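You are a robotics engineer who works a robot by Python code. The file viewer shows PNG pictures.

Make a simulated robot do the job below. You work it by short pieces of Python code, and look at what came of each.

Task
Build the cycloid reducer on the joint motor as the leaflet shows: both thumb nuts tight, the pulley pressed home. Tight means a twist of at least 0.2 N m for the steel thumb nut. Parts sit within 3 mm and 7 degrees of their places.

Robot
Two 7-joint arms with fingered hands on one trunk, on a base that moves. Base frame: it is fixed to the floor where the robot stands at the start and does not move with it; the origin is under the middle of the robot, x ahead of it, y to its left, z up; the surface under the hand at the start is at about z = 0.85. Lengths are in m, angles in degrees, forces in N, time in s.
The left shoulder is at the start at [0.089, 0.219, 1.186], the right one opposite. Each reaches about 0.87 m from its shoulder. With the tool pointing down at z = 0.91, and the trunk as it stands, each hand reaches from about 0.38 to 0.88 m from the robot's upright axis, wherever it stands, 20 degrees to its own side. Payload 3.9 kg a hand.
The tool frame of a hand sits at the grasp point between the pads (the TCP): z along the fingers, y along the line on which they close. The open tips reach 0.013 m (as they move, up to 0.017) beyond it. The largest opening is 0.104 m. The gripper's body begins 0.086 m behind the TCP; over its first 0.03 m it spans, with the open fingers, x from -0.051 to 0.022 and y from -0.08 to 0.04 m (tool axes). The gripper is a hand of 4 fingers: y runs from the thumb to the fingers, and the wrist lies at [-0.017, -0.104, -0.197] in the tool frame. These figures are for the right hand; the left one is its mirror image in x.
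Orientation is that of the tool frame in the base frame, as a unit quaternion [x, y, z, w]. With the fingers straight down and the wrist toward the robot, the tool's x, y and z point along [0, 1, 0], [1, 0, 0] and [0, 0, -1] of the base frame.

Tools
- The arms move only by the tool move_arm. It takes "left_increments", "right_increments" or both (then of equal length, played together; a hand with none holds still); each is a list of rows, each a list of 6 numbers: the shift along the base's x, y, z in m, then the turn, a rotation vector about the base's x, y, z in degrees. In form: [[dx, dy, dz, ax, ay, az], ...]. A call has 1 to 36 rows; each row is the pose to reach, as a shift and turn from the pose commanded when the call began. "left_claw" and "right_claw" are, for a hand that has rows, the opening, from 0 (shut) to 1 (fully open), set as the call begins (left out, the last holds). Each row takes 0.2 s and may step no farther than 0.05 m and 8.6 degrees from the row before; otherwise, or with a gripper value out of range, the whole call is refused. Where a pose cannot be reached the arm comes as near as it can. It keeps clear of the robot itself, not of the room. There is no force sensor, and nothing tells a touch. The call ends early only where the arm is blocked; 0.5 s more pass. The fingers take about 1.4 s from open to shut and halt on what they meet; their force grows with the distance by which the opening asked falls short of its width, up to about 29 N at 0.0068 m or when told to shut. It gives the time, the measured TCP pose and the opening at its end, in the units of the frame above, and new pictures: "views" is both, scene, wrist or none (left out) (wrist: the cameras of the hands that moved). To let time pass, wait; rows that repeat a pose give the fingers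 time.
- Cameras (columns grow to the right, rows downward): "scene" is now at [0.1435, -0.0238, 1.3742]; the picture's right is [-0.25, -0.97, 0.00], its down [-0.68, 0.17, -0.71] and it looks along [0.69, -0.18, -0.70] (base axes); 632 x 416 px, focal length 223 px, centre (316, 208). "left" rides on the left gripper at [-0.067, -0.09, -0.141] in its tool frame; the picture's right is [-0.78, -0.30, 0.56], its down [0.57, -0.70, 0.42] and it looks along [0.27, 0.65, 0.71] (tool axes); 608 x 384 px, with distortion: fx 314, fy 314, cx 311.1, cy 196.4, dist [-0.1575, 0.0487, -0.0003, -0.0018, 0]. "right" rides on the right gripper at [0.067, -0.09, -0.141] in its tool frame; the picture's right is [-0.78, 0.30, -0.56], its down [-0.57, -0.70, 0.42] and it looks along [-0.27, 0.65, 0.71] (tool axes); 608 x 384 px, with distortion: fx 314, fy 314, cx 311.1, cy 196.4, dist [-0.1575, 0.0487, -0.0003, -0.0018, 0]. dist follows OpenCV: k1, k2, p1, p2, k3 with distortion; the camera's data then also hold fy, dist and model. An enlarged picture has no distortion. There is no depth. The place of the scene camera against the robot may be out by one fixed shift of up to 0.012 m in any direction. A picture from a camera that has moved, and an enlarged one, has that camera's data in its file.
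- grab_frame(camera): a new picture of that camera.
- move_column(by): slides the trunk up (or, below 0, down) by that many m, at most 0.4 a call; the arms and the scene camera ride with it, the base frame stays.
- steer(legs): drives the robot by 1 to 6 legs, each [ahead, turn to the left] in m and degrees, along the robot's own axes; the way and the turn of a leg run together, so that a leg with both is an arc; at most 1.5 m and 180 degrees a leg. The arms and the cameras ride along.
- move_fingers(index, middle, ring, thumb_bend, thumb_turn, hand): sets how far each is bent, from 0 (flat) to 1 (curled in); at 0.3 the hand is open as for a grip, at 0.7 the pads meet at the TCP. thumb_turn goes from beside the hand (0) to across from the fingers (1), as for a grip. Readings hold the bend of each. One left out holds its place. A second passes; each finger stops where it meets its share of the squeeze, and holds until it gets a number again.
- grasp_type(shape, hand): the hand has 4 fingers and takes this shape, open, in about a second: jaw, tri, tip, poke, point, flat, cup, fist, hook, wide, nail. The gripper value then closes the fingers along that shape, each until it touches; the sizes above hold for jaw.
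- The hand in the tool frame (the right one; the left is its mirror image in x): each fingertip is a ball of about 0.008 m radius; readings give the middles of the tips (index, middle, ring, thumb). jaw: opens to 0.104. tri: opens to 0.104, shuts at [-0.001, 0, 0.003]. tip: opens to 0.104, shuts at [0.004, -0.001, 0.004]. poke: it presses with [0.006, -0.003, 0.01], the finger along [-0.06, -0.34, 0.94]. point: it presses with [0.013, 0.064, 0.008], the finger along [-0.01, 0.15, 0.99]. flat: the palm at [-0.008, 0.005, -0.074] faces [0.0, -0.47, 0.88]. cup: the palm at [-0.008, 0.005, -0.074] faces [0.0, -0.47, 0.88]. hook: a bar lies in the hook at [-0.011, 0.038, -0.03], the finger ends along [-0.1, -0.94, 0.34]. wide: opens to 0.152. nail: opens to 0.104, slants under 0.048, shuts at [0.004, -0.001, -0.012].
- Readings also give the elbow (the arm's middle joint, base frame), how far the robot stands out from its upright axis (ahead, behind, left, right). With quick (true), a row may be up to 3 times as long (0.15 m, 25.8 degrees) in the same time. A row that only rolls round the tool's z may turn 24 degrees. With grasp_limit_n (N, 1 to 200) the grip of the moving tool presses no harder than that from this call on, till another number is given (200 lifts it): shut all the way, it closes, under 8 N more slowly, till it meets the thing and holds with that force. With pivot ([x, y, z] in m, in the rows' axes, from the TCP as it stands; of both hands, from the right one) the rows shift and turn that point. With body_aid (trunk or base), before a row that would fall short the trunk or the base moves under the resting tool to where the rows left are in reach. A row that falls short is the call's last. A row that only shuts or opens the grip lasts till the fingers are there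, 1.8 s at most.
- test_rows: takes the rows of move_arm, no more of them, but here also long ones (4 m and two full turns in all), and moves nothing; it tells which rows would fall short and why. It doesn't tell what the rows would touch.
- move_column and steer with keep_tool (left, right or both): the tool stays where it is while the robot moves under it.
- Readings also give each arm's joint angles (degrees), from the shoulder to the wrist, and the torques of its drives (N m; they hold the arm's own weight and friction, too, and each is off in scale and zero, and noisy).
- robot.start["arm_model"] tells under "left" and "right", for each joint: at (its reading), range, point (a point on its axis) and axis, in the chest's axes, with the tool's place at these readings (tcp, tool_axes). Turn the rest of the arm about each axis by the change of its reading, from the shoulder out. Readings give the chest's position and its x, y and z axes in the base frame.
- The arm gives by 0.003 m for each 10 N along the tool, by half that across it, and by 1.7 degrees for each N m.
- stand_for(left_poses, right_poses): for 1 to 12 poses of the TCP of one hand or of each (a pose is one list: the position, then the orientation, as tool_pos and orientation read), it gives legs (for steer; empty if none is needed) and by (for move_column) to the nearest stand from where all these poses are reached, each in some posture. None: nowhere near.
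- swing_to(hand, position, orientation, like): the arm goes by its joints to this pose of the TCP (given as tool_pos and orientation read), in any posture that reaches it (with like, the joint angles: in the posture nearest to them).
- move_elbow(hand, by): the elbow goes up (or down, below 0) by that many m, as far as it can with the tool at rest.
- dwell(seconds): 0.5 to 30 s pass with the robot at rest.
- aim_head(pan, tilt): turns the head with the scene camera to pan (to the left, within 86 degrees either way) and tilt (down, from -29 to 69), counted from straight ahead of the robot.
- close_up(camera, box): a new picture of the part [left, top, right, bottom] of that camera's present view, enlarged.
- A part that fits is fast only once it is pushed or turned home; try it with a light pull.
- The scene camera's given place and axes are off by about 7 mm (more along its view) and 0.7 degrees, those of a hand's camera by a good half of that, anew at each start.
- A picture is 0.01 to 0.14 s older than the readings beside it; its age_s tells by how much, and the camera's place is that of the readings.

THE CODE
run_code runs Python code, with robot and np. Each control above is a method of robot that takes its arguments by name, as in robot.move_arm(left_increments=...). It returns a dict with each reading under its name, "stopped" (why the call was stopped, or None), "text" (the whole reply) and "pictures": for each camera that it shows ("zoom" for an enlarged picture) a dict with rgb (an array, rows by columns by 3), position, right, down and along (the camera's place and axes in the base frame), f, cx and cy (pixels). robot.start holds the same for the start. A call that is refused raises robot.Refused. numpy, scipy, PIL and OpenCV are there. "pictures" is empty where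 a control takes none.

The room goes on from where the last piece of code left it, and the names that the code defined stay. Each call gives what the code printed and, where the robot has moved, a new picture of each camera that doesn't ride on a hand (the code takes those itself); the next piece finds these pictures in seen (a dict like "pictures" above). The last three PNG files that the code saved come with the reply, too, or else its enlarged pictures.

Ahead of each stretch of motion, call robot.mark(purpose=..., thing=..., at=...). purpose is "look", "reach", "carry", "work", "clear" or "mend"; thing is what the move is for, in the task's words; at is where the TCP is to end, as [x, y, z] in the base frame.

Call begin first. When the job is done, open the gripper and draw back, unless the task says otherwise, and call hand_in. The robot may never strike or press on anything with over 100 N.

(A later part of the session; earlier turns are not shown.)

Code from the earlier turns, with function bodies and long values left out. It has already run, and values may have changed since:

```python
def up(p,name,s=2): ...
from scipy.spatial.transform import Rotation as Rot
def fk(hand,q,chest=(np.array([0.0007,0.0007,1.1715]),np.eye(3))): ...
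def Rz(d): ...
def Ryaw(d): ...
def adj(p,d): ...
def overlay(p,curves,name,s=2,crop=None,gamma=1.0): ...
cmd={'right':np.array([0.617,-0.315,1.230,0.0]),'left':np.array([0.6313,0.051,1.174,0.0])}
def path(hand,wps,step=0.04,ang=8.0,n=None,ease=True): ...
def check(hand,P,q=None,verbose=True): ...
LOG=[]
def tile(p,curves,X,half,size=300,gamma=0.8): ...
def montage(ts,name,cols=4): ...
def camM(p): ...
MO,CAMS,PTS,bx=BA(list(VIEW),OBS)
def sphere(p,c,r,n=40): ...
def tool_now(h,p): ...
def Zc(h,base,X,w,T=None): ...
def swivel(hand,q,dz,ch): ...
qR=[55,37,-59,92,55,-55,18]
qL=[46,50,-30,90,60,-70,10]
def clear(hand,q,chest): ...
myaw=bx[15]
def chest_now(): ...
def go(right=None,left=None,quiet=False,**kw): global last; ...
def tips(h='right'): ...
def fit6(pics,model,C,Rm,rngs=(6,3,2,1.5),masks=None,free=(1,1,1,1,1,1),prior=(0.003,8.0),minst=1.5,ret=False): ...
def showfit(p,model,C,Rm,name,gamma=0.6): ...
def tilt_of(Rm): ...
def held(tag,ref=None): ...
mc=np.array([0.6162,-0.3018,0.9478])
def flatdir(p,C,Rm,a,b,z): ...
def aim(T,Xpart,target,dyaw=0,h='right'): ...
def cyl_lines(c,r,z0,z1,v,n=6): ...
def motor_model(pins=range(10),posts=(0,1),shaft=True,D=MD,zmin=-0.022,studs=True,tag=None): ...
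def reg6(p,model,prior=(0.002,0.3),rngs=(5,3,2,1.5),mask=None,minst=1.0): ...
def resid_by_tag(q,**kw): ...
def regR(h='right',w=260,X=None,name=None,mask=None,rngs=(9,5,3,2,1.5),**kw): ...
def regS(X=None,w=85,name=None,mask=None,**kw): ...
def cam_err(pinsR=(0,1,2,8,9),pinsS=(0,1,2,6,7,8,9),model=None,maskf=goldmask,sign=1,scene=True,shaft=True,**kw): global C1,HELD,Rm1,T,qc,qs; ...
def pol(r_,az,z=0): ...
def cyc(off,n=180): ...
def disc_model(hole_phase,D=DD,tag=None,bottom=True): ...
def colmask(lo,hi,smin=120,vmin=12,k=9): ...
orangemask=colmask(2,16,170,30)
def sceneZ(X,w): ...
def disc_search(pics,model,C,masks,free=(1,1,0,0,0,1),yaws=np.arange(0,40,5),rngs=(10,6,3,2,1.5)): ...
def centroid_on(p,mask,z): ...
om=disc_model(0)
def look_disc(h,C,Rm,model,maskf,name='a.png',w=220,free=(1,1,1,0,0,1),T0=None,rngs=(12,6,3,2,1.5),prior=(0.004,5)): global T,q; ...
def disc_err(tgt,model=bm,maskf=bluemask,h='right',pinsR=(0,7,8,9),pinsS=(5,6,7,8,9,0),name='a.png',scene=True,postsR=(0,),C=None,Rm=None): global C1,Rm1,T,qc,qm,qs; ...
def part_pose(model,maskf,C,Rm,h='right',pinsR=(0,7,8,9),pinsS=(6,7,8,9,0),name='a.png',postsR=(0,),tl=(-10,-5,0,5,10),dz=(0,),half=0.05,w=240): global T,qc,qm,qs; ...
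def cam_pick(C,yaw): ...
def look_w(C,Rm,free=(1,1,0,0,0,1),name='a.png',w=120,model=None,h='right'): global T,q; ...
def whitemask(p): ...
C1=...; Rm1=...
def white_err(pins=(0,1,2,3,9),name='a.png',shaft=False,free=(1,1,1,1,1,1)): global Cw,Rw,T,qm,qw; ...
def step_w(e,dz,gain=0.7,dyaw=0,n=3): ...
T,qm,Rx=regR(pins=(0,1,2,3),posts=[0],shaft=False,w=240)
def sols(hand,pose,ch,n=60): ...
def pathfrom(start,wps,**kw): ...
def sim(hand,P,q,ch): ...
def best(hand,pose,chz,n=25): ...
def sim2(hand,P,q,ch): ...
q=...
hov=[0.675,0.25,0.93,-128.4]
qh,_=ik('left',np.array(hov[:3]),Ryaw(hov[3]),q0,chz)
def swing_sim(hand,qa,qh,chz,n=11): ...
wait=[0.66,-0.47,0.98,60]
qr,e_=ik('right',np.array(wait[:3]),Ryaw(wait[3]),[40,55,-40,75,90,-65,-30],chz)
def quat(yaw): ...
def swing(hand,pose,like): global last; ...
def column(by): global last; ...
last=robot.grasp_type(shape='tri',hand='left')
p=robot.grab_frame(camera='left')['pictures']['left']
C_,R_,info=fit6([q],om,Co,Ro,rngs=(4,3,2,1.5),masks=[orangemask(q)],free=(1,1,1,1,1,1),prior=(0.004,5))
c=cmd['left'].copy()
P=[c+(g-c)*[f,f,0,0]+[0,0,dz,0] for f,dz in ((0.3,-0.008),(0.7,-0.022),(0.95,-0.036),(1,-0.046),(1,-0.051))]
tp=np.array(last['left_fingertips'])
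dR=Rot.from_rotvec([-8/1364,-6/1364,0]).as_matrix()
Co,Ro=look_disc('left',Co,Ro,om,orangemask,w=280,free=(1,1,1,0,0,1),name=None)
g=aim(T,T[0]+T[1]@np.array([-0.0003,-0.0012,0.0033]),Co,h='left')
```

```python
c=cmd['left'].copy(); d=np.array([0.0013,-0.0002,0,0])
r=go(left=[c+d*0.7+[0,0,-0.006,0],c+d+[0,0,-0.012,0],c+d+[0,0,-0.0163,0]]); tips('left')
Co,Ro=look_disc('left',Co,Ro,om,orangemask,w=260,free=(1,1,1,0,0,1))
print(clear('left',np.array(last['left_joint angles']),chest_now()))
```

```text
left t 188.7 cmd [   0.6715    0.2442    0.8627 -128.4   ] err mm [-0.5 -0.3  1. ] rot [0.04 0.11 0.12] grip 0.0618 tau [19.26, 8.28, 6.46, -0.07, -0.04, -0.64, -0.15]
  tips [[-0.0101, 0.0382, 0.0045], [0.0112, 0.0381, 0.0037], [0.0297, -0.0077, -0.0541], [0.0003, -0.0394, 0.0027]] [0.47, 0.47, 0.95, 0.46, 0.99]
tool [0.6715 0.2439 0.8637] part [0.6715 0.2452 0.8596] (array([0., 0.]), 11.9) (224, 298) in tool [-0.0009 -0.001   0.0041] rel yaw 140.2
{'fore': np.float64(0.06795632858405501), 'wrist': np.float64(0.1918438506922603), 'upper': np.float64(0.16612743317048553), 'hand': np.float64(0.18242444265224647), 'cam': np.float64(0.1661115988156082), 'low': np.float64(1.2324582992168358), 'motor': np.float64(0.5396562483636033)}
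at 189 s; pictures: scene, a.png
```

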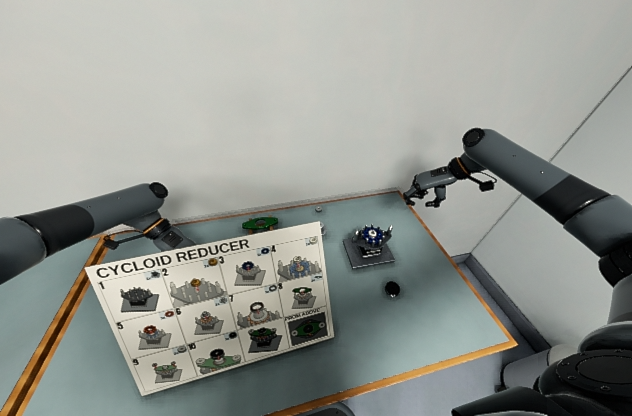

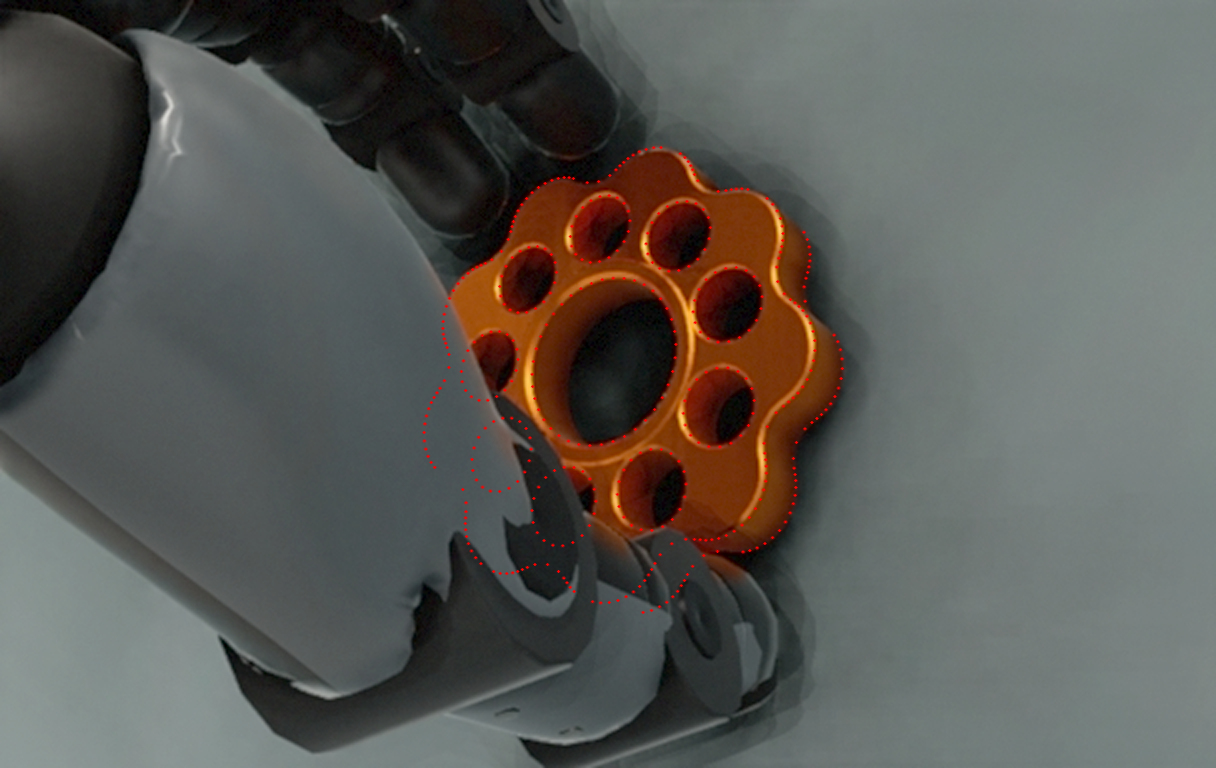

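```python
c=cmd['left'].copy()
r=go(left=[c+[0,0,-0.001,0]])
r=go(left=[cmd['left'].copy()],left_claw=0.0,grasp_limit_n=3); tips('left')
Co,Ro=look_disc('left',Co,Ro,om,orangemask,w=260,free=(1,1,1,1,1,1))
```

```text
left t 189.0 cmd [   0.6715    0.2442    0.8617 -128.4   ] err mm [-0.7 -0.4  1.9] rot [0.04 0.11 0.12] grip 0.0618 tau [19.6, 8.48, 6.06, 0.2, 0.03, -0.54, -0.14]
left t 190.1 cmd [   0.6715    0.2442    0.8617 -128.4   ] err mm [-0.6 -0.4  1.9] rot [0.04 0.11 0.12] grip 0.0488 tau [19.75, 8.78, 6.12, -0.06, 0.09, -0.63, -0.15]
  tips [[-0.0098, 0.0327, 0.0038], [0.0108, 0.0314, 0.0049], [0.0289, -0.0074, -0.0564], [0.0, -0.035, 0.0029]] [0.51, 0.52, 0.96, 0.51, 1.0]
tool [0.6715 0.2437 0.8636] part [0.672  0.2449 0.8602] (array([-0.4, -0.4]), 12.7) (219, 269) in tool [-0.0002 -0.0012  0.0034] rel yaw 141.0
at 190 s; pictures: scene, a.png
```

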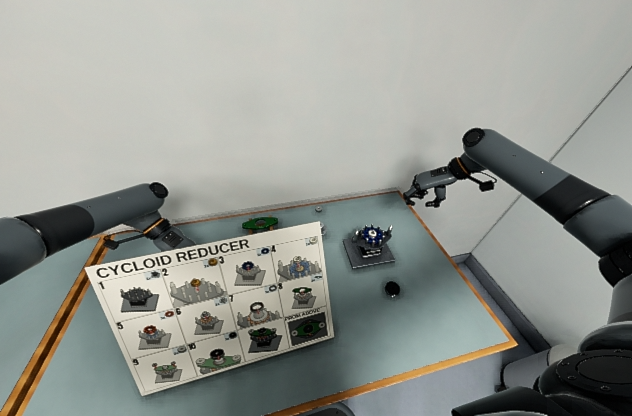

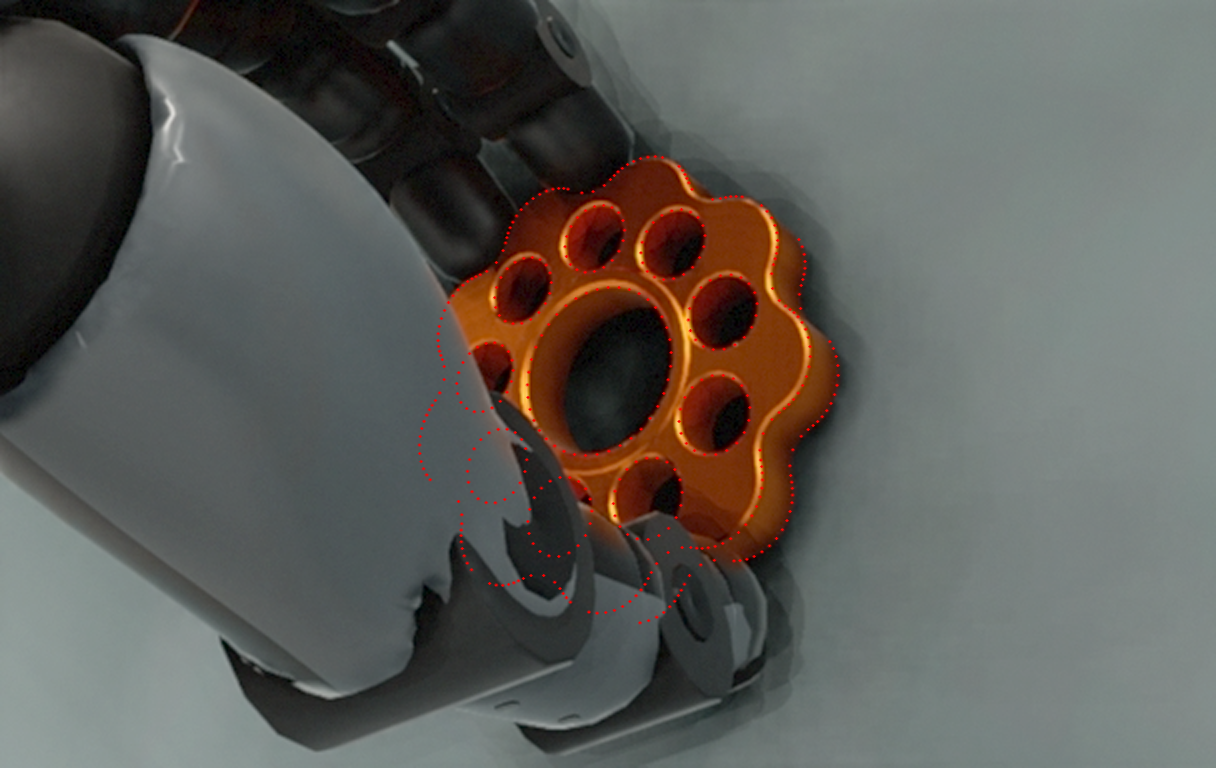

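```python
robot.mark(purpose='carry',thing='orange disc',at=[0.616,-0.300,0.96])
c=cmd['left'].copy()
r=go(left=[c+[0,0,z,0] for z in (0.004,0.010,0.019,0.030)]); tips('left')
Co,Ro=look_disc('left',Co+[0,0,0.028],Ro,om,orangemask,w=260,free=(1,1,1,1,1,1))
it=T[1].T@(Co-T[0]); tl_=np.abs(tilt_of(Ro)[0]).max()
HELD=(it,T[1].T@Ro)
if it[2]<0.005 and tl_<3:
    mid=[0.70,0.19,1.08,-103]
    P=path('left',[[0.68,0.24,0.96,-124],mid],step=0.035); check('left',P)
    r=go(left=P); print(last['left_joint angles'],last['left_elbow'])
    p=robot.grab_frame(camera='left')['pictures']['left']; up(p,'b.png')
```

```text
left t 191.5 cmd [   0.6715    0.2442    0.8917 -128.4   ] err mm [ 1.3  0.4 -0.2] rot [0.15 0.07 0.12] grip 0.0487 tau [19.38, 8.04, 6.73, -0.41, 0.11, -0.72, -0.2]
  tips [[-0.0098, 0.0327, 0.0038], [0.0108, 0.0314, 0.0049], [0.0305, -0.0065, -0.0592], [0.0, -0.035, 0.0029]] [0.51, 0.52, 0.99, 0.5, 1.0]
tool [0.6733 0.2445 0.892 ] part [0.6736 0.2445 0.8879] (array([-1.8,  0.8]), 12.5) (228, 263) in tool [ 0.0002 -0.0002  0.004 ] rel yaw 140.8
left 8 rows; min clearance {'fore': 0.1, 'wrist': 0.19, 'upper': 0.195, 'hand': 0.128, 'cam': 0.125, 'low': 1.262, 'motor': 0.553} end q [ 92.  65. -91.  79. 143. -73. -80.] elbow [0.413  0.3913 1.3512]
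left t 193.4 cmd [   0.7     0.19    1.08 -103.  ] err mm [-1.1  2.5  2.8] rot [-0.1   0.13 -0.1 ] grip 0.0484 tau [18.31, 6.5, 8.77, -1.08, 0.16, 0.05, -0.22]
[92.1, 64.7, -90.4, 78.7, 142.9, -73.8, -80.6] [0.4124, 0.3939, 1.3502]
at 193 s; pictures: scene, a.png, b.png
```

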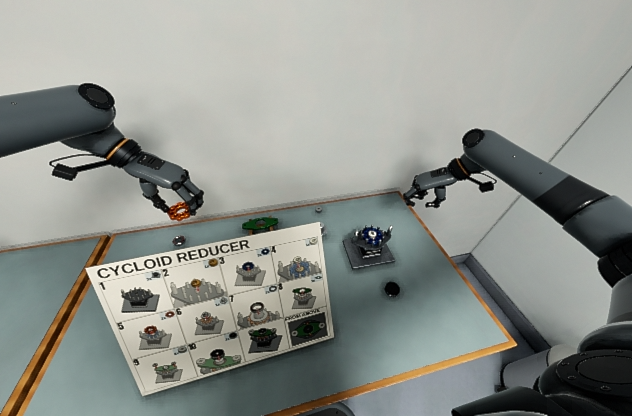

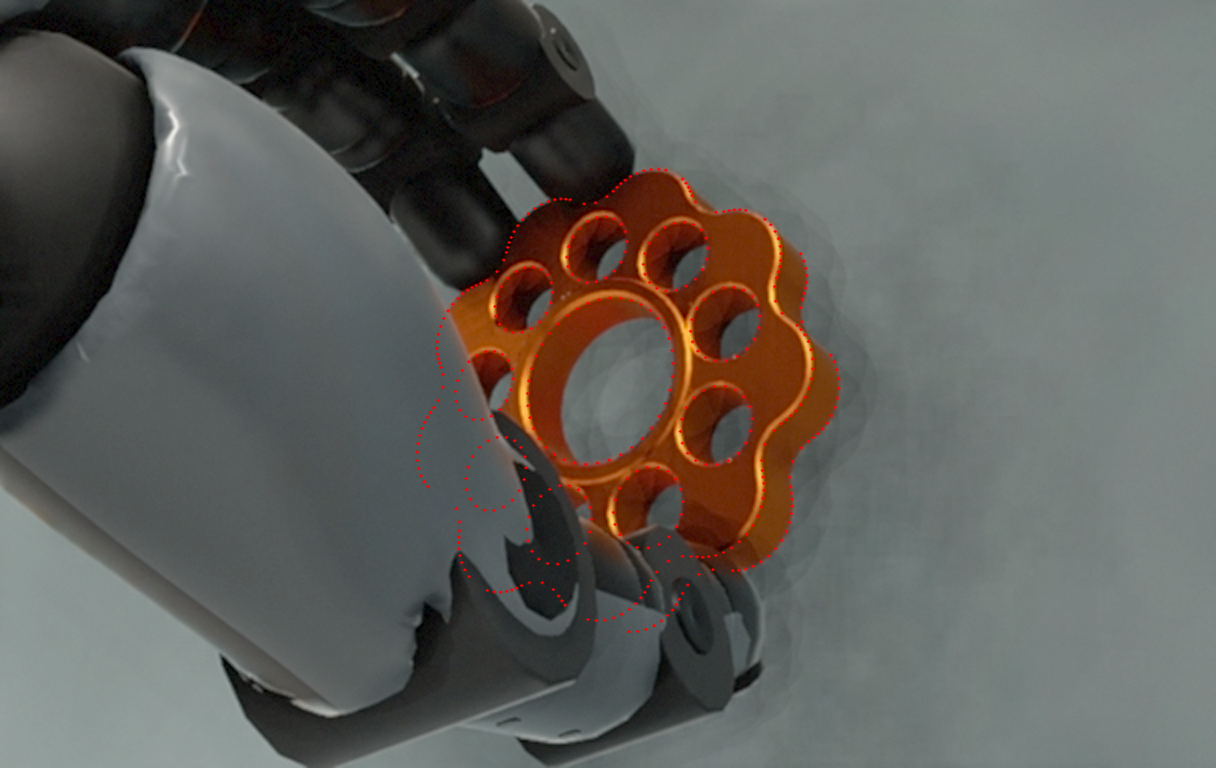

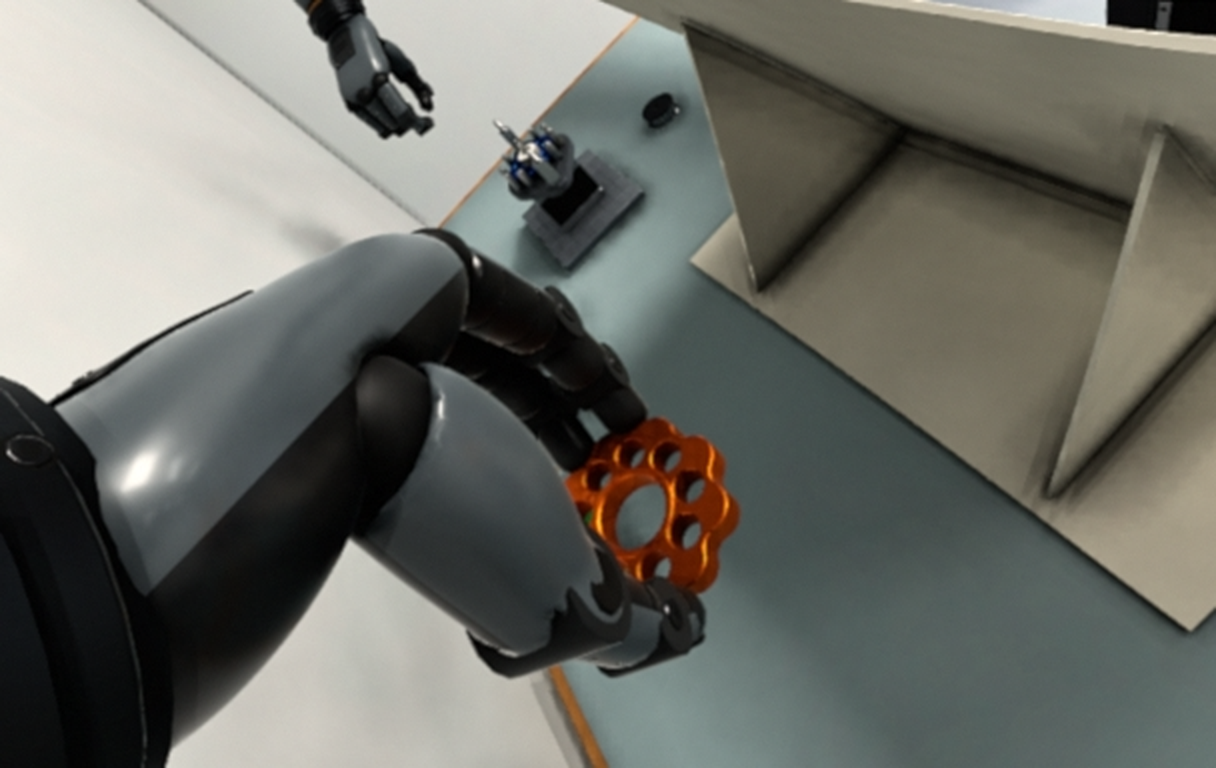

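```python
Tn_=tool_now('left',p)
Co,Ro=look_disc('left',Tn_[0]+Tn_[1]@HELD[0],Tn_[1]@HELD[1],om,orangemask,w=260,free=(1,1,1,1,1,1))
HELD=(T[1].T@(Co-T[0]),T[1].T@Ro)
tgtO=mc+pol(0.002,87.2)+[-0.0001,0.0001,0]
rel=tilt_of(Ro)[1]-cmd['left'][3]
yaw=(87.4-rel+12.8+20)%40-20-12.8; print('rel',rel,'yaw',yaw)
off=Ryaw(yaw)@HELD[0]
gO=np.r_[tgtO[:2]-off[:2],mc[2]+0.008+HELD[0][2]+0.009,yaw]; print(gO)
PO=path('left',[[0.715,0.05,1.085,-75],[0.705,-0.13,1.06,-42],[0.66,-0.26,1.02,-20],[gO[0]+0.003,gO[1]+0.003,0.995,yaw],gO],step=0.04)
print(len(PO))
qa=np.array(last['left_joint angles']); ch=chest_now()
for de in (0,-0.03,-0.05,-0.07,-0.09):
    qq=swivel('left',qa,de,ch); o=sim2('left',PO,qq,ch); print(de,None if o is None else (np.round(o[0]),o[1:],np.round(fk('left',o[0],ch)[2][3],3)))
```

```text
tool [0.7003 0.1926 1.083 ] part [0.7004 0.1928 1.0787] (array([-1.1,  0. ]), 38.2) (225, 267) in tool [ 0.     -0.0002  0.0043] rel yaw 141.3
rel 141.2 yaw -13.799999999999986
[  0.6164  -0.2998   0.9691 -13.8   ]
16
0 (array([ 137.,  -23., -133.,   70.,  112.,  -27.,  102.]), ({'fore': 0.098, 'upper': 0.289, 'hand': 0.119, 'cam': 0.093, 'wrist': 0.098}, 0, 6), array([ 0.347, -0.03 ,  1.371]))
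-0.03 (array([ 108.,   -7., -109.,   71.,   70.,  -53.,  102.]), ({'fore': 0.086, 'upper': 0.231, 'hand': 0.119, 'cam': 0.093, 'wrist': 0.086}, 16, 29), array([0.438, 0.05 , 1.316]))
-0.05 (array([ 97.,  -5., -99.,  70.,  58., -62.,  97.]), ({'fore': 0.088, 'upper': 0.187, 'hand': 0.119, 'cam': 0.093, 'wrist': 0.088}, 18, 39), array([0.451, 0.07 , 1.272]))
-0.07 (array([ 89.,  -5., -92.,  69.,  50., -68.,  92.]), ({'fore': 0.089, 'upper': 0.162, 'hand': 0.119, 'cam': 0.093, 'wrist': 0.089}, 18, 47), array([0.451, 0.078, 1.24 ]))
-0.09 (array([ 83.,  -6., -87.,  68.,  43., -71.,  88.]), ({'fore': 0.087, 'upper': 0.146, 'hand': 0.119, 'cam': 0.093, 'wrist': 0.091}, 17, 53), array([0.447, 0.082, 1.214]))
at 193 s; pictures: a.png
```

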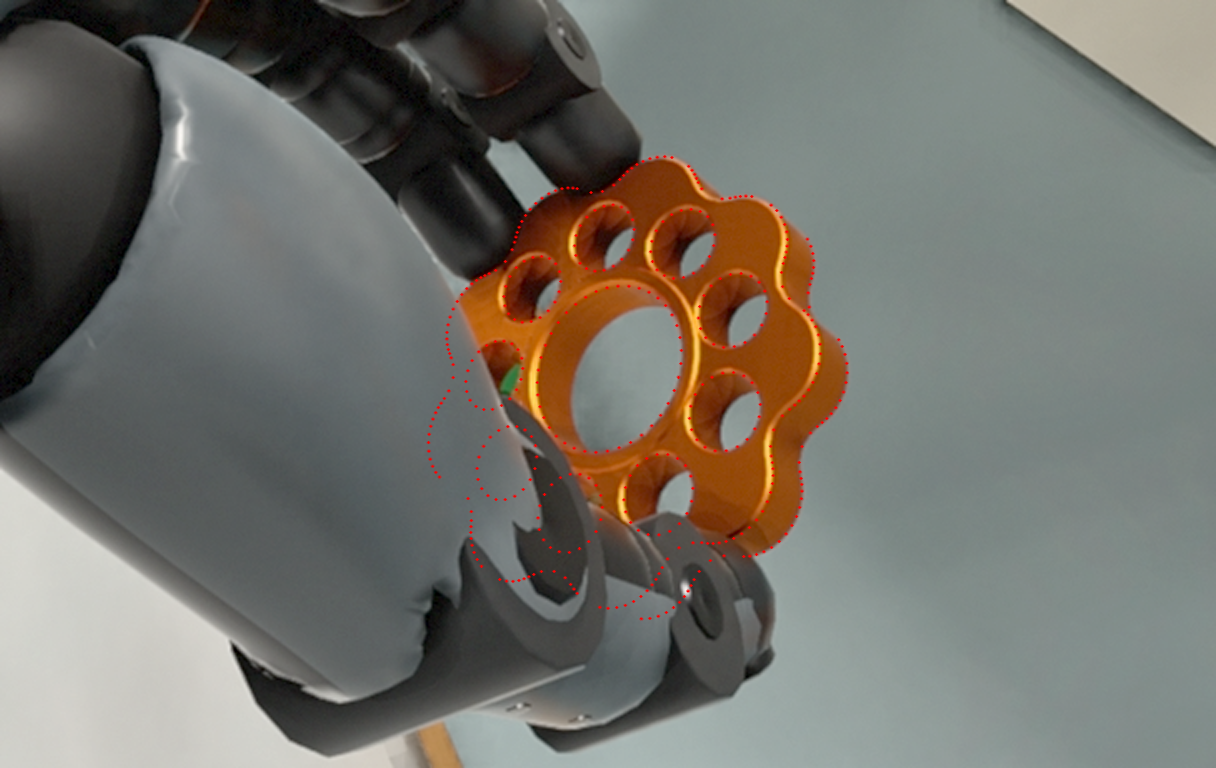

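```python
last=robot.move_elbow(hand='left',by=-0.06); print(last['time'],last['stopped'],last['left_joint angles'],last['left_elbow'],last['left_tool_pos'])
o=sim2('left',PO,np.array(last['left_joint angles']),chest_now()); print(np.round(o[0]),o[1:])
assert o[1]['fore']>0.07
r=go(left=PO); tips('left'); print(last['left_joint angles'])
p=robot.grab_frame(camera='left')['pictures']['left']; T=tool_now('left',p); q=Zc('left',p,mc,260,T); up(q,'a.png')
p=robot.grab_frame(camera='right')['pictures']['right']; q=Zc('right',p,mc,150); up(q,'b.png')
s=sceneZ(mc,75); up(s,'c.png')
```

```text
194.7 None [75.2, 63.7, -65.0, 80.7, 127.5, -81.0, -72.6] [0.4065, 0.4061, 1.2939] [0.7012, 0.1916, 1.083]
[ 94.  -5. -97.  70.  55. -64.  95.] ({'fore': 0.088, 'upper': 0.179, 'hand': 0.119, 'cam': 0.093, 'wrist': 0.088}, 18, 42)
left t 198.2 cmd [  0.6164  -0.2998   0.9691 -13.8   ] err mm [ 1.5 -0.5 -2.4] rot [-0.23  0.11 -0.01] grip 0.0483 tau [15.15, 7.7, 7.44, -0.26, -1.65, 0.06, -0.13]
  tips [[-0.01, 0.0305, 0.0042], [0.0108, 0.0314, 0.0049], [0.0305, -0.0065, -0.0592], [-0.0013, -0.0347, 0.0037]] [0.52, 0.52, 0.99, 0.51, 1.0]
[95.9, -5.1, -97.8, 69.8, 57.1, -62.9, 96.0]
at 198 s; pictures: scene, a.png, b.png, c.png
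```

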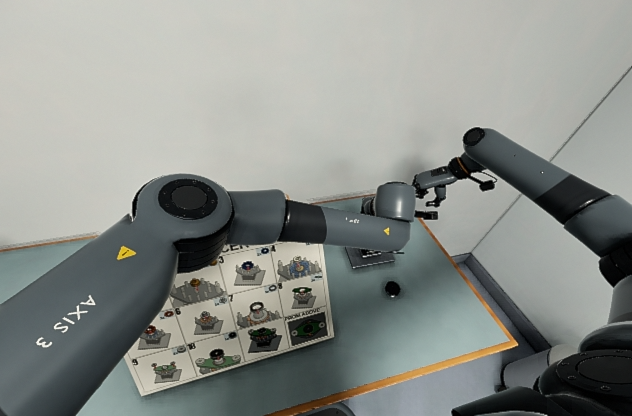

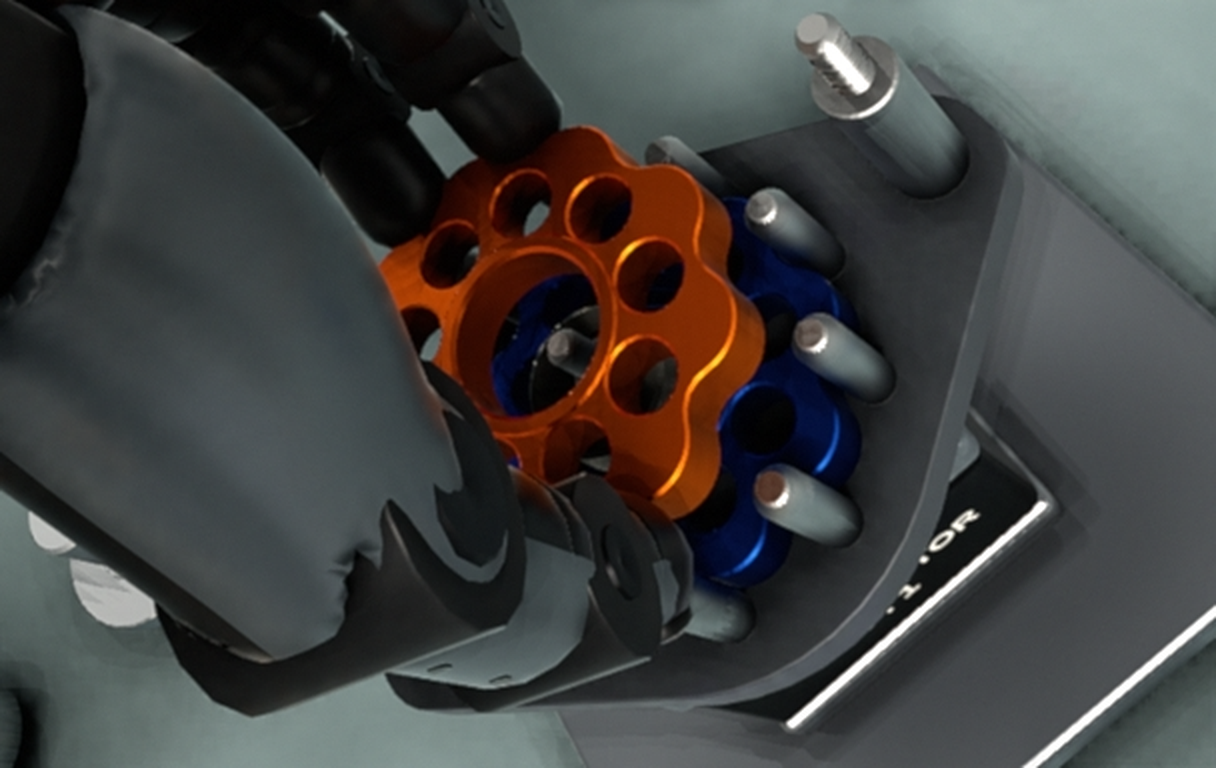

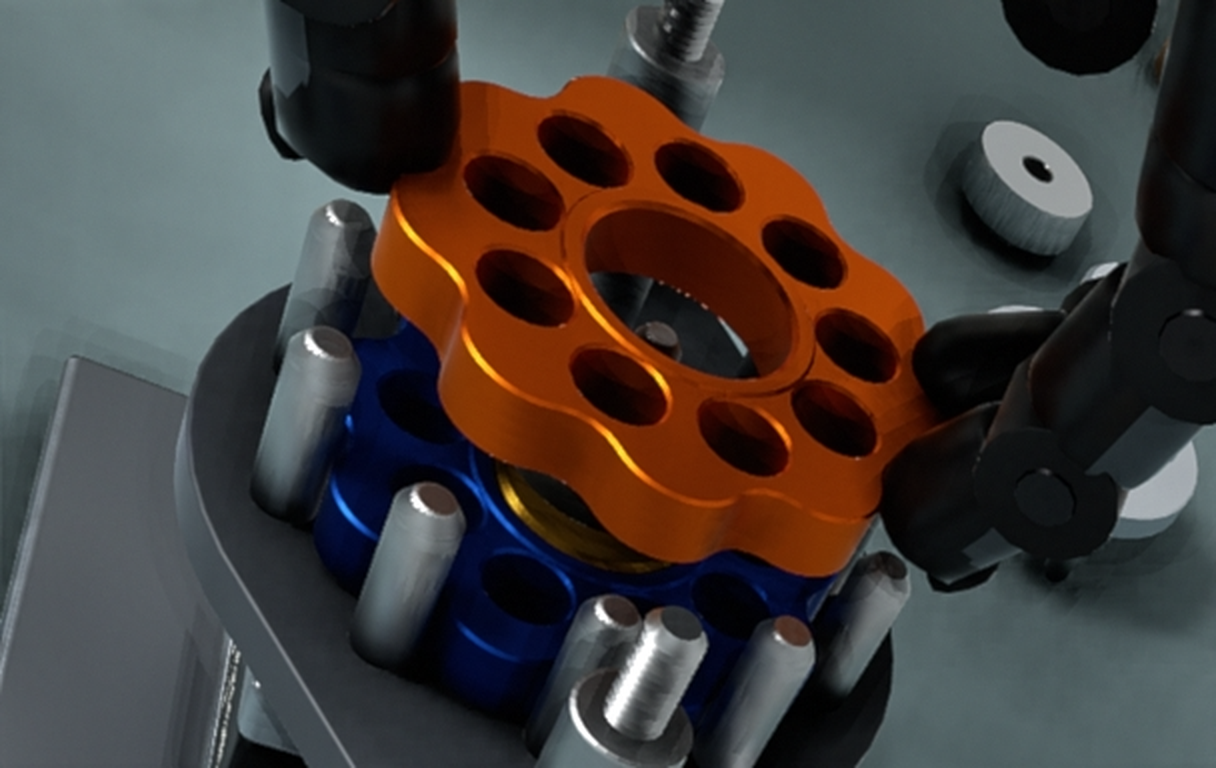

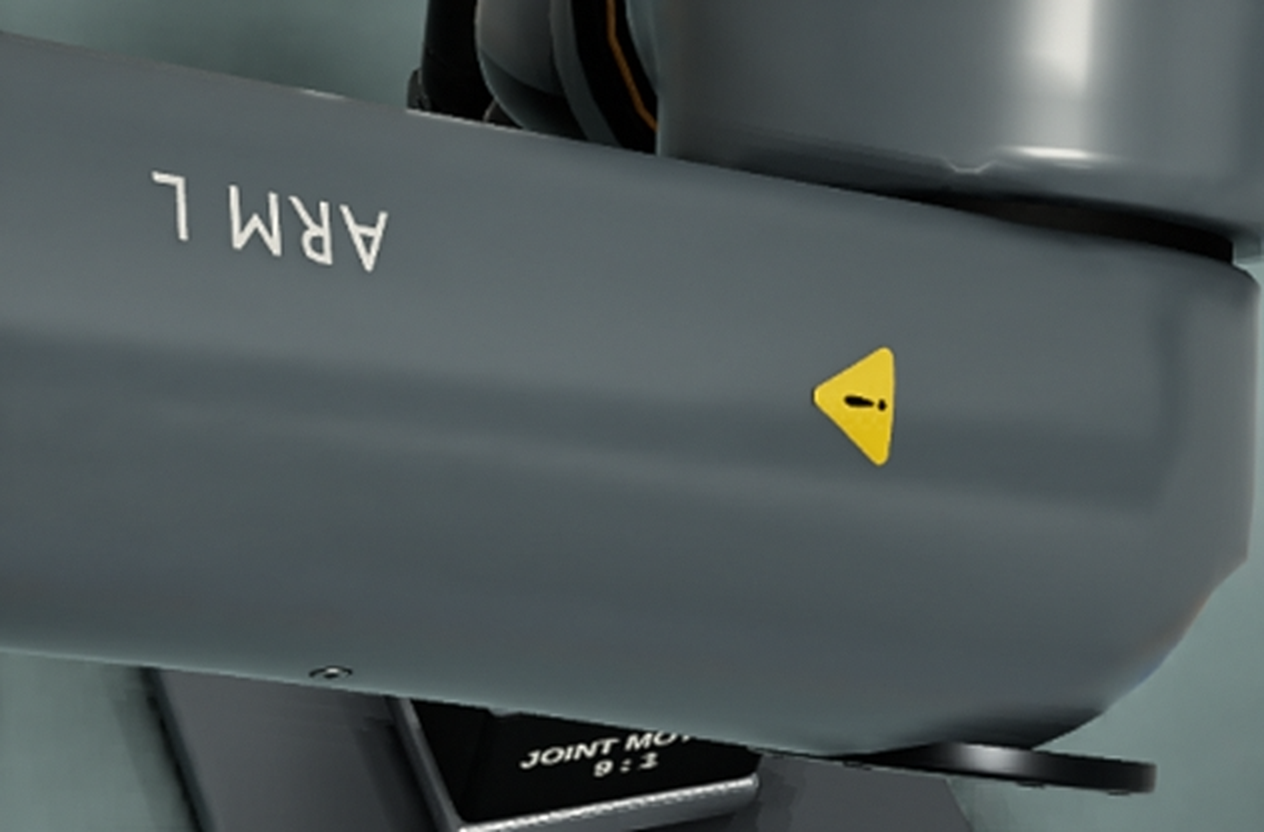

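```python
def reg2(pinsL,postsL,pinsR,postsR,wR=150,wL=260,X=None,**kw):
    global T,qL,qR,pL,pR,TR
    TR,qR,pR=regR('right',pins=pinsR,posts=postsR,shaft=False,w=wR,X=X,**kw)
    T,qL,pL=regR('left',pins=pinsL,posts=postsL,shaft=False,w=wL,X=X,**kw)
    return [qL,qR]
def err2(tgt,model,maskf,pics,C=None,Rm=None,name='a.png',half=0.05,rngs=(8,5,3,2,1.5),prior=(0.002,3)):
    global C1,Rm1
    if C is None: C=T[0]+T[1]@HELD[0]; Rm=T[1]@HELD[1]
    C1,Rm1,info=fit6(pics,model,C,Rm,rngs=rngs,masks=[maskf(p) if maskf else None for p in pics],prior=prior); print('part - target',np.round((C1-tgt)*1e3,2),tilt_of(Rm1),info,'in tool',T[1].T@(C1-T[0]))
    mm=motor_model(shaft=False)
    montage([tile(p,[C1+model(Rm1.T@(p['position']-C1))[0]@Rm1.T,(mc+mm(Rz(-myaw)@(p['position']-mc))[0]@Rz(myaw).T,1)],tgt,half,640,0.6) for p in pics],name,len(pics))
    return C1-tgt
KW=dict(pinsL=(5,6,7),postsL=[1],pinsR=(3,4,6,7,8),postsR=[1])
e=err2(tgtO,om,orangemask,reg2(**KW))
```

```text
reg right (115, 136) tool [ 0.6601 -0.4704  0.9767] vs read [ 0.5 -0.9 -1.9] vs cmd [ 0.1 -0.4 -3.3] rot [ 0.47 -0.01 -0.12]
reg left (118, 128) tool [ 0.6177 -0.3008  0.9664] vs read [-0.5 -0.2 -0.1] vs cmd [ 1.3 -1.  -2.7] rot [-0.53 -0.11 -0.57]
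part - target [ 1.21 -0.9  14.77] (array([-0.3, -1.2]), 127.1) (362, 478) in tool [ 0.0002 -0.0004  0.0038]
at 198 s; pictures: a.png
```

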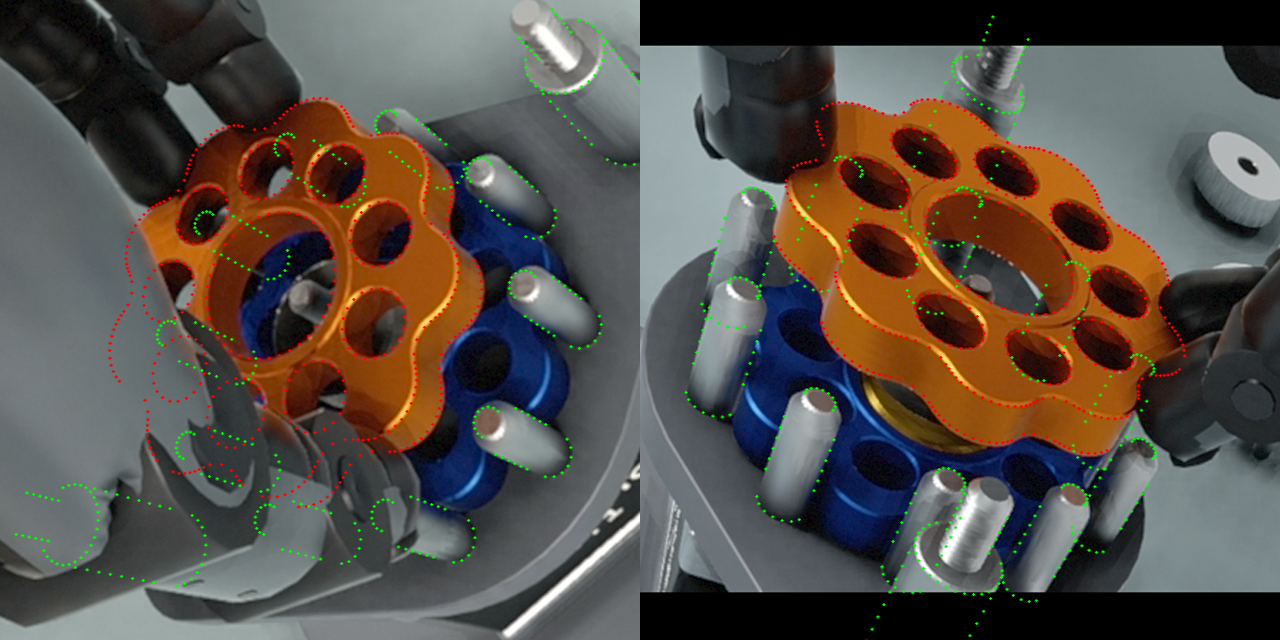

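```python
c=cmd['left'].copy(); g=c+[-0.0008,0.0005,-0.005,0.3]
r=go(left=[0.5*(c+g),g])
e=err2(tgtO,om,orangemask,reg2(**KW))
```

```text
left t 199.0 cmd [  0.6156  -0.2993   0.9641 -13.5   ] err mm [ 1.1 -1.2 -0.8] rot [-0.14  0.18  0.1 ] grip 0.0483 tau [15.48, 7.28, 7.64, -0.61, -1.52, -0.14, -0.15]
reg right (77, 98) tool [ 0.6603 -0.4706  0.9831] vs read [-0.6 -0.4  3.8] vs cmd [ 0.3 -0.6  3.1] rot [-1.    0.16  0.04]
reg left (118, 126) tool [ 0.617  -0.3012  0.9629] vs read [-0.3 -0.7 -0.2] vs cmd [ 1.4 -2.  -1.3] rot [-0.44 -0.09 -0.48]
part - target [ 0.67 -1.35 10.71] (array([ 0.1, -1.1]), 127.7) (249, 329) in tool [ 0.0002 -0.0002  0.0044]
at 199 s; pictures: scene, a.png
```

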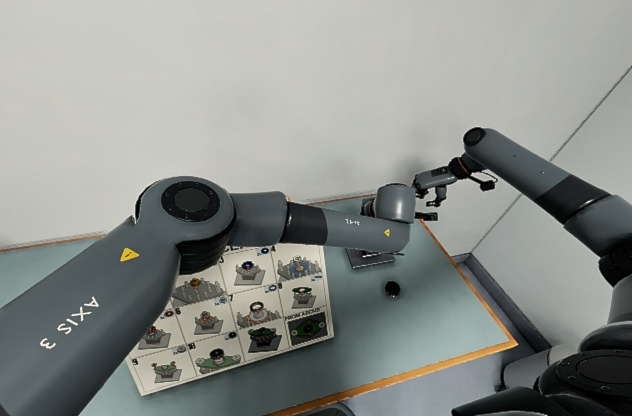

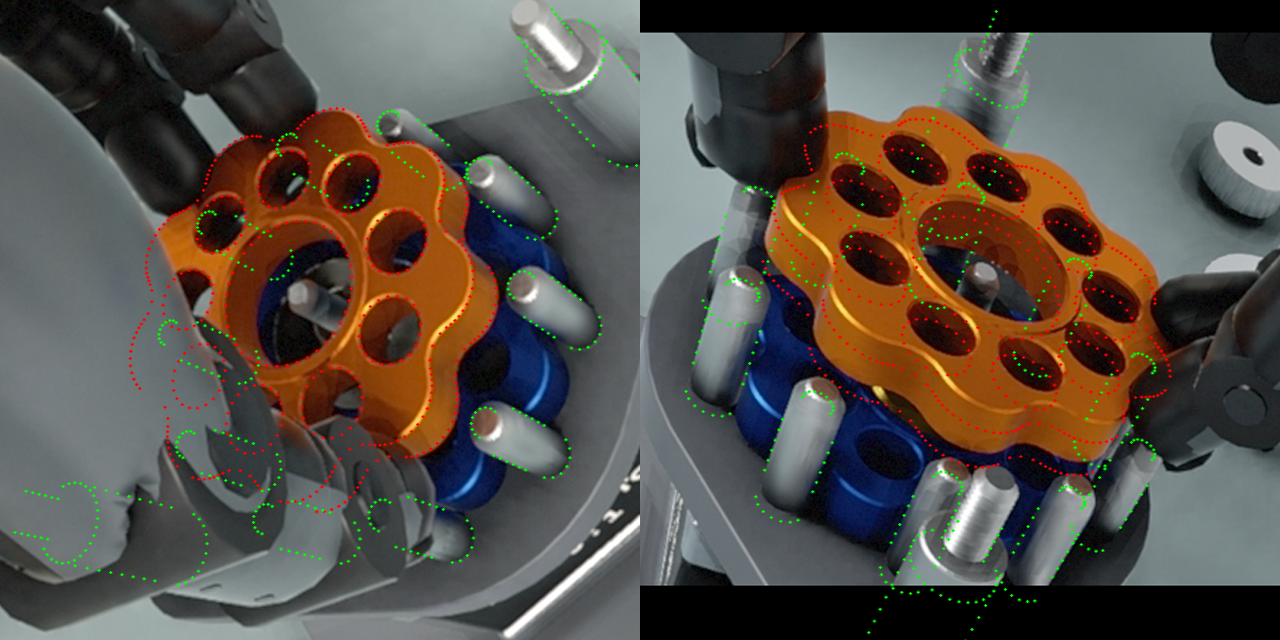

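```python
def regR(h='right',w=260,X=None,name=None,mask=None,rngs=(9,5,3,2,1.5),T0=None,**kw):
    p=robot.grab_frame(camera=h)['pictures'][h]; Tr=tool_now(h,p); T0=T0 or Tr; qm=Zc(h,p,mc if X is None else X,w,T0); mm=motor_model(**kw)
    best=None; M=camM(qm)
    for a in (-1,0,1):
        for b in (-1,0,1):
            q,info=reg6(adj(qm,np.r_[(a*M[:,0]+b*M[:,1])*0.002,0,0,0]),mm,rngs=rngs,mask=None if mask is None else mask(qm))
            if best is None or info[0]>best[1][0]: best=(q,info)
    q,info=best; Rt=camM(q)@MO[h][1].T; t=q['position']-Rt@MO[h][0]
    print('reg',h,info,'tool',t,'vs read',np.round((t-Tr[0])*1e3,1),'vs cmd',np.round((t-cmd[h][:3])*1e3,1),'rot',np.round(np.degrees(Rot.from_matrix(Rt@Ryaw(cmd[h][3]).T).as_rotvec()),2))
    if name: showfit(q,mm,mc,Rz(myaw),name)
    return (t,Rt),q,p
e=err2(tgtO,om,orangemask,reg2(**KW))
```

```text
reg right (96, 122) tool [ 0.6596 -0.4723  0.9743] vs read [-1.3 -2.  -5. ] vs cmd [-0.4 -2.3 -5.7] rot [ 1.49 -0.41 -0.07]
reg left (118, 126) tool [ 0.6171 -0.3012  0.9628] vs read [-0.2 -0.7 -0.3] vs cmd [ 1.5 -2.  -1.3] rot [-0.46 -0.1  -0.49]
part - target [ 0.47 -1.28 11.37] (array([-0.5, -2.3]), 127.7) (395, 468) in tool [ 0.0002 -0.0005  0.0037]
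at 199 s; pictures: a.png
```

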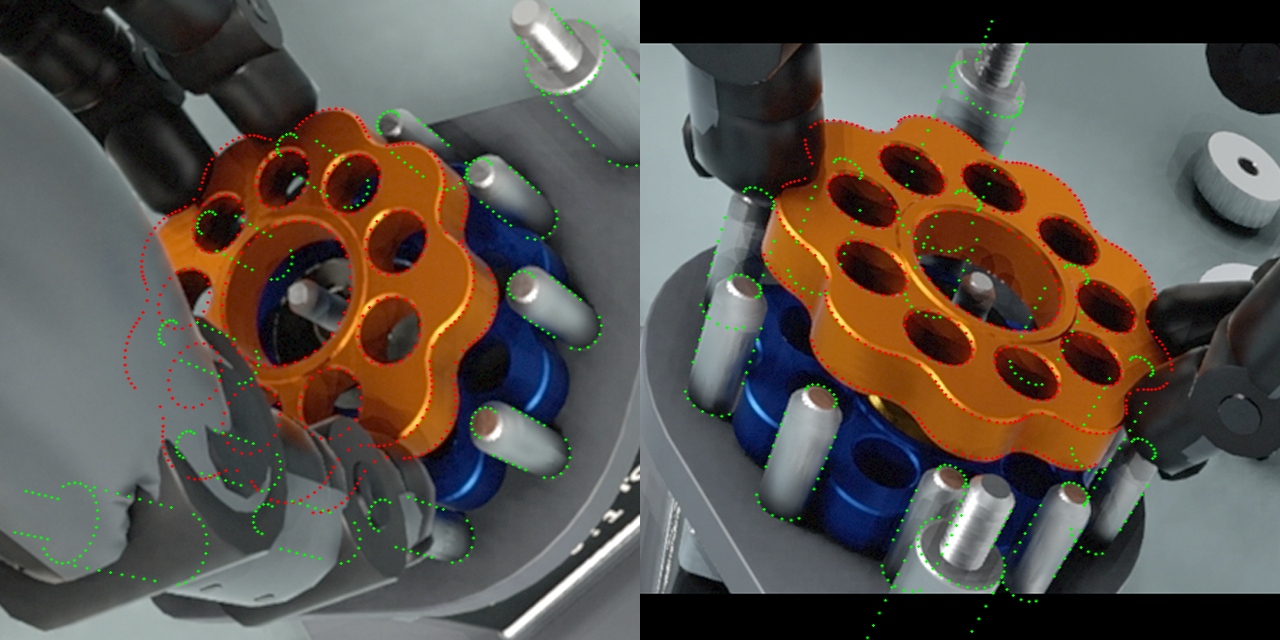

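```python
c=cmd['left'].copy()
r=go(left=[c+[-0.0004,0.001,-0.001,-0.2],c+[-0.0004,0.001,-0.0025,-0.2]]); tips('left')
KW=dict(pinsL=(4,5,6,7),postsL=[1],pinsR=(3,4,6,7),postsR=[1],wR=190)
e=err2(tgtO,om,orangemask,reg2(**KW))
```

```text
left t 199.8 cmd [  0.6152  -0.2983   0.9616 -13.7   ] err mm [ 0.4 -1.6 -0.1] rot [-0.14  0.18 -0.27] grip 0.0481 tau [15.42, 7.53, 7.55, -0.79, -1.44, -0.13, -0.14]
  tips [[-0.01, 0.0305, 0.0042], [0.0108, 0.0314, 0.0049], [0.0305, -0.0065, -0.0592], [0.0007, -0.0355, 0.002]] [0.52, 0.52, 0.99, 0.51, 1.0]
reg right (105, 116) tool [ 0.6602 -0.4713  0.9758] vs read [-0.2 -0.4 -4.2] vs cmd [ 0.2 -1.3 -4.2] rot [ 1.11 -0.25 -0.09]
reg left (138, 149) tool [ 0.6153 -0.2993  0.961 ] vs read [-0.5  0.1 -0.1] vs cmd [ 0.  -1.  -0.6] rot [-0.48 -0.07 -0.76]
part - target [-1.27  1.16  9.39] (array([-0.5, -1.9]), 126.1) (370, 479) in tool [ 0.0007 -0.0005  0.0038]
at 200 s; pictures: scene, a.png
```

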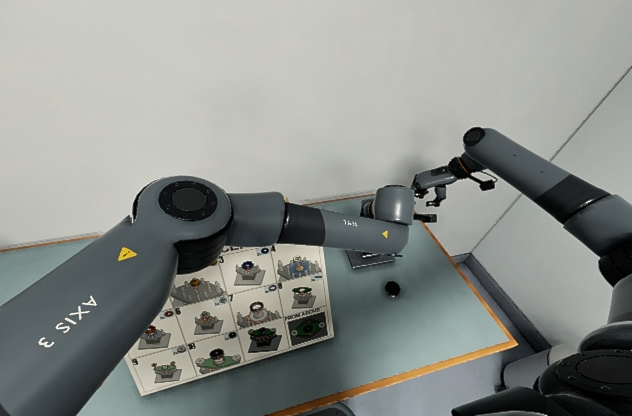

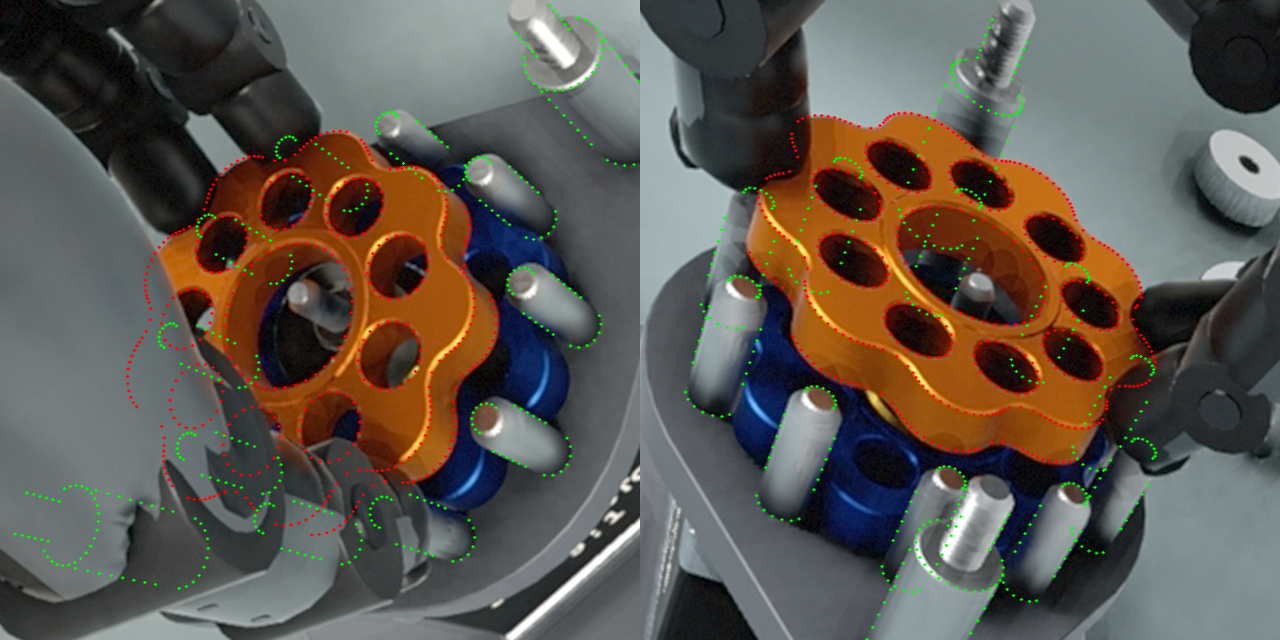

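```python
c=cmd['left'].copy()
r=go(left=[c+[0.0008,-0.0007,-0.0003,0.7],c+[0.0008,-0.0007,-0.0012,0.7]]); tips('left')
e=err2(tgtO,om,orangemask,reg2(**KW))
```

```text
left t 200.6 cmd [  0.616   -0.299    0.9604 -13.    ] err mm [ 0.5 -1.2  1.8] rot [-0.07  0.09 -0.07] grip 0.0481 tau [14.85, 6.98, 6.8, -0.07, -1.22, 0.04, -0.12]
  tips [[-0.01, 0.0305, 0.0042], [0.0108, 0.0314, 0.0049], [0.0305, -0.0065, -0.0592], [0.0005, -0.0353, 0.0024]] [0.52, 0.53, 0.99, 0.51, 1.0]
reg right (102, 116) tool [ 0.6599 -0.4713  0.9762] vs read [-0.3 -0.5 -4.1] vs cmd [-0.1 -1.3 -3.8] rot [ 1.09 -0.29 -0.11]
reg left (140, 149) tool [ 0.6156 -0.3003  0.9603] vs read [-0.5 -0.5 -1.1] vs cmd [-0.4 -1.4 -0.1] rot [-0.44 -0.12 -0.57]
part - target [-1.1  -0.22  8.77] (array([-0.8, -2. ]), 127.6) (371, 472) in tool [ 0.0003 -0.0006  0.0037]
at 201 s; pictures: scene, a.png
```

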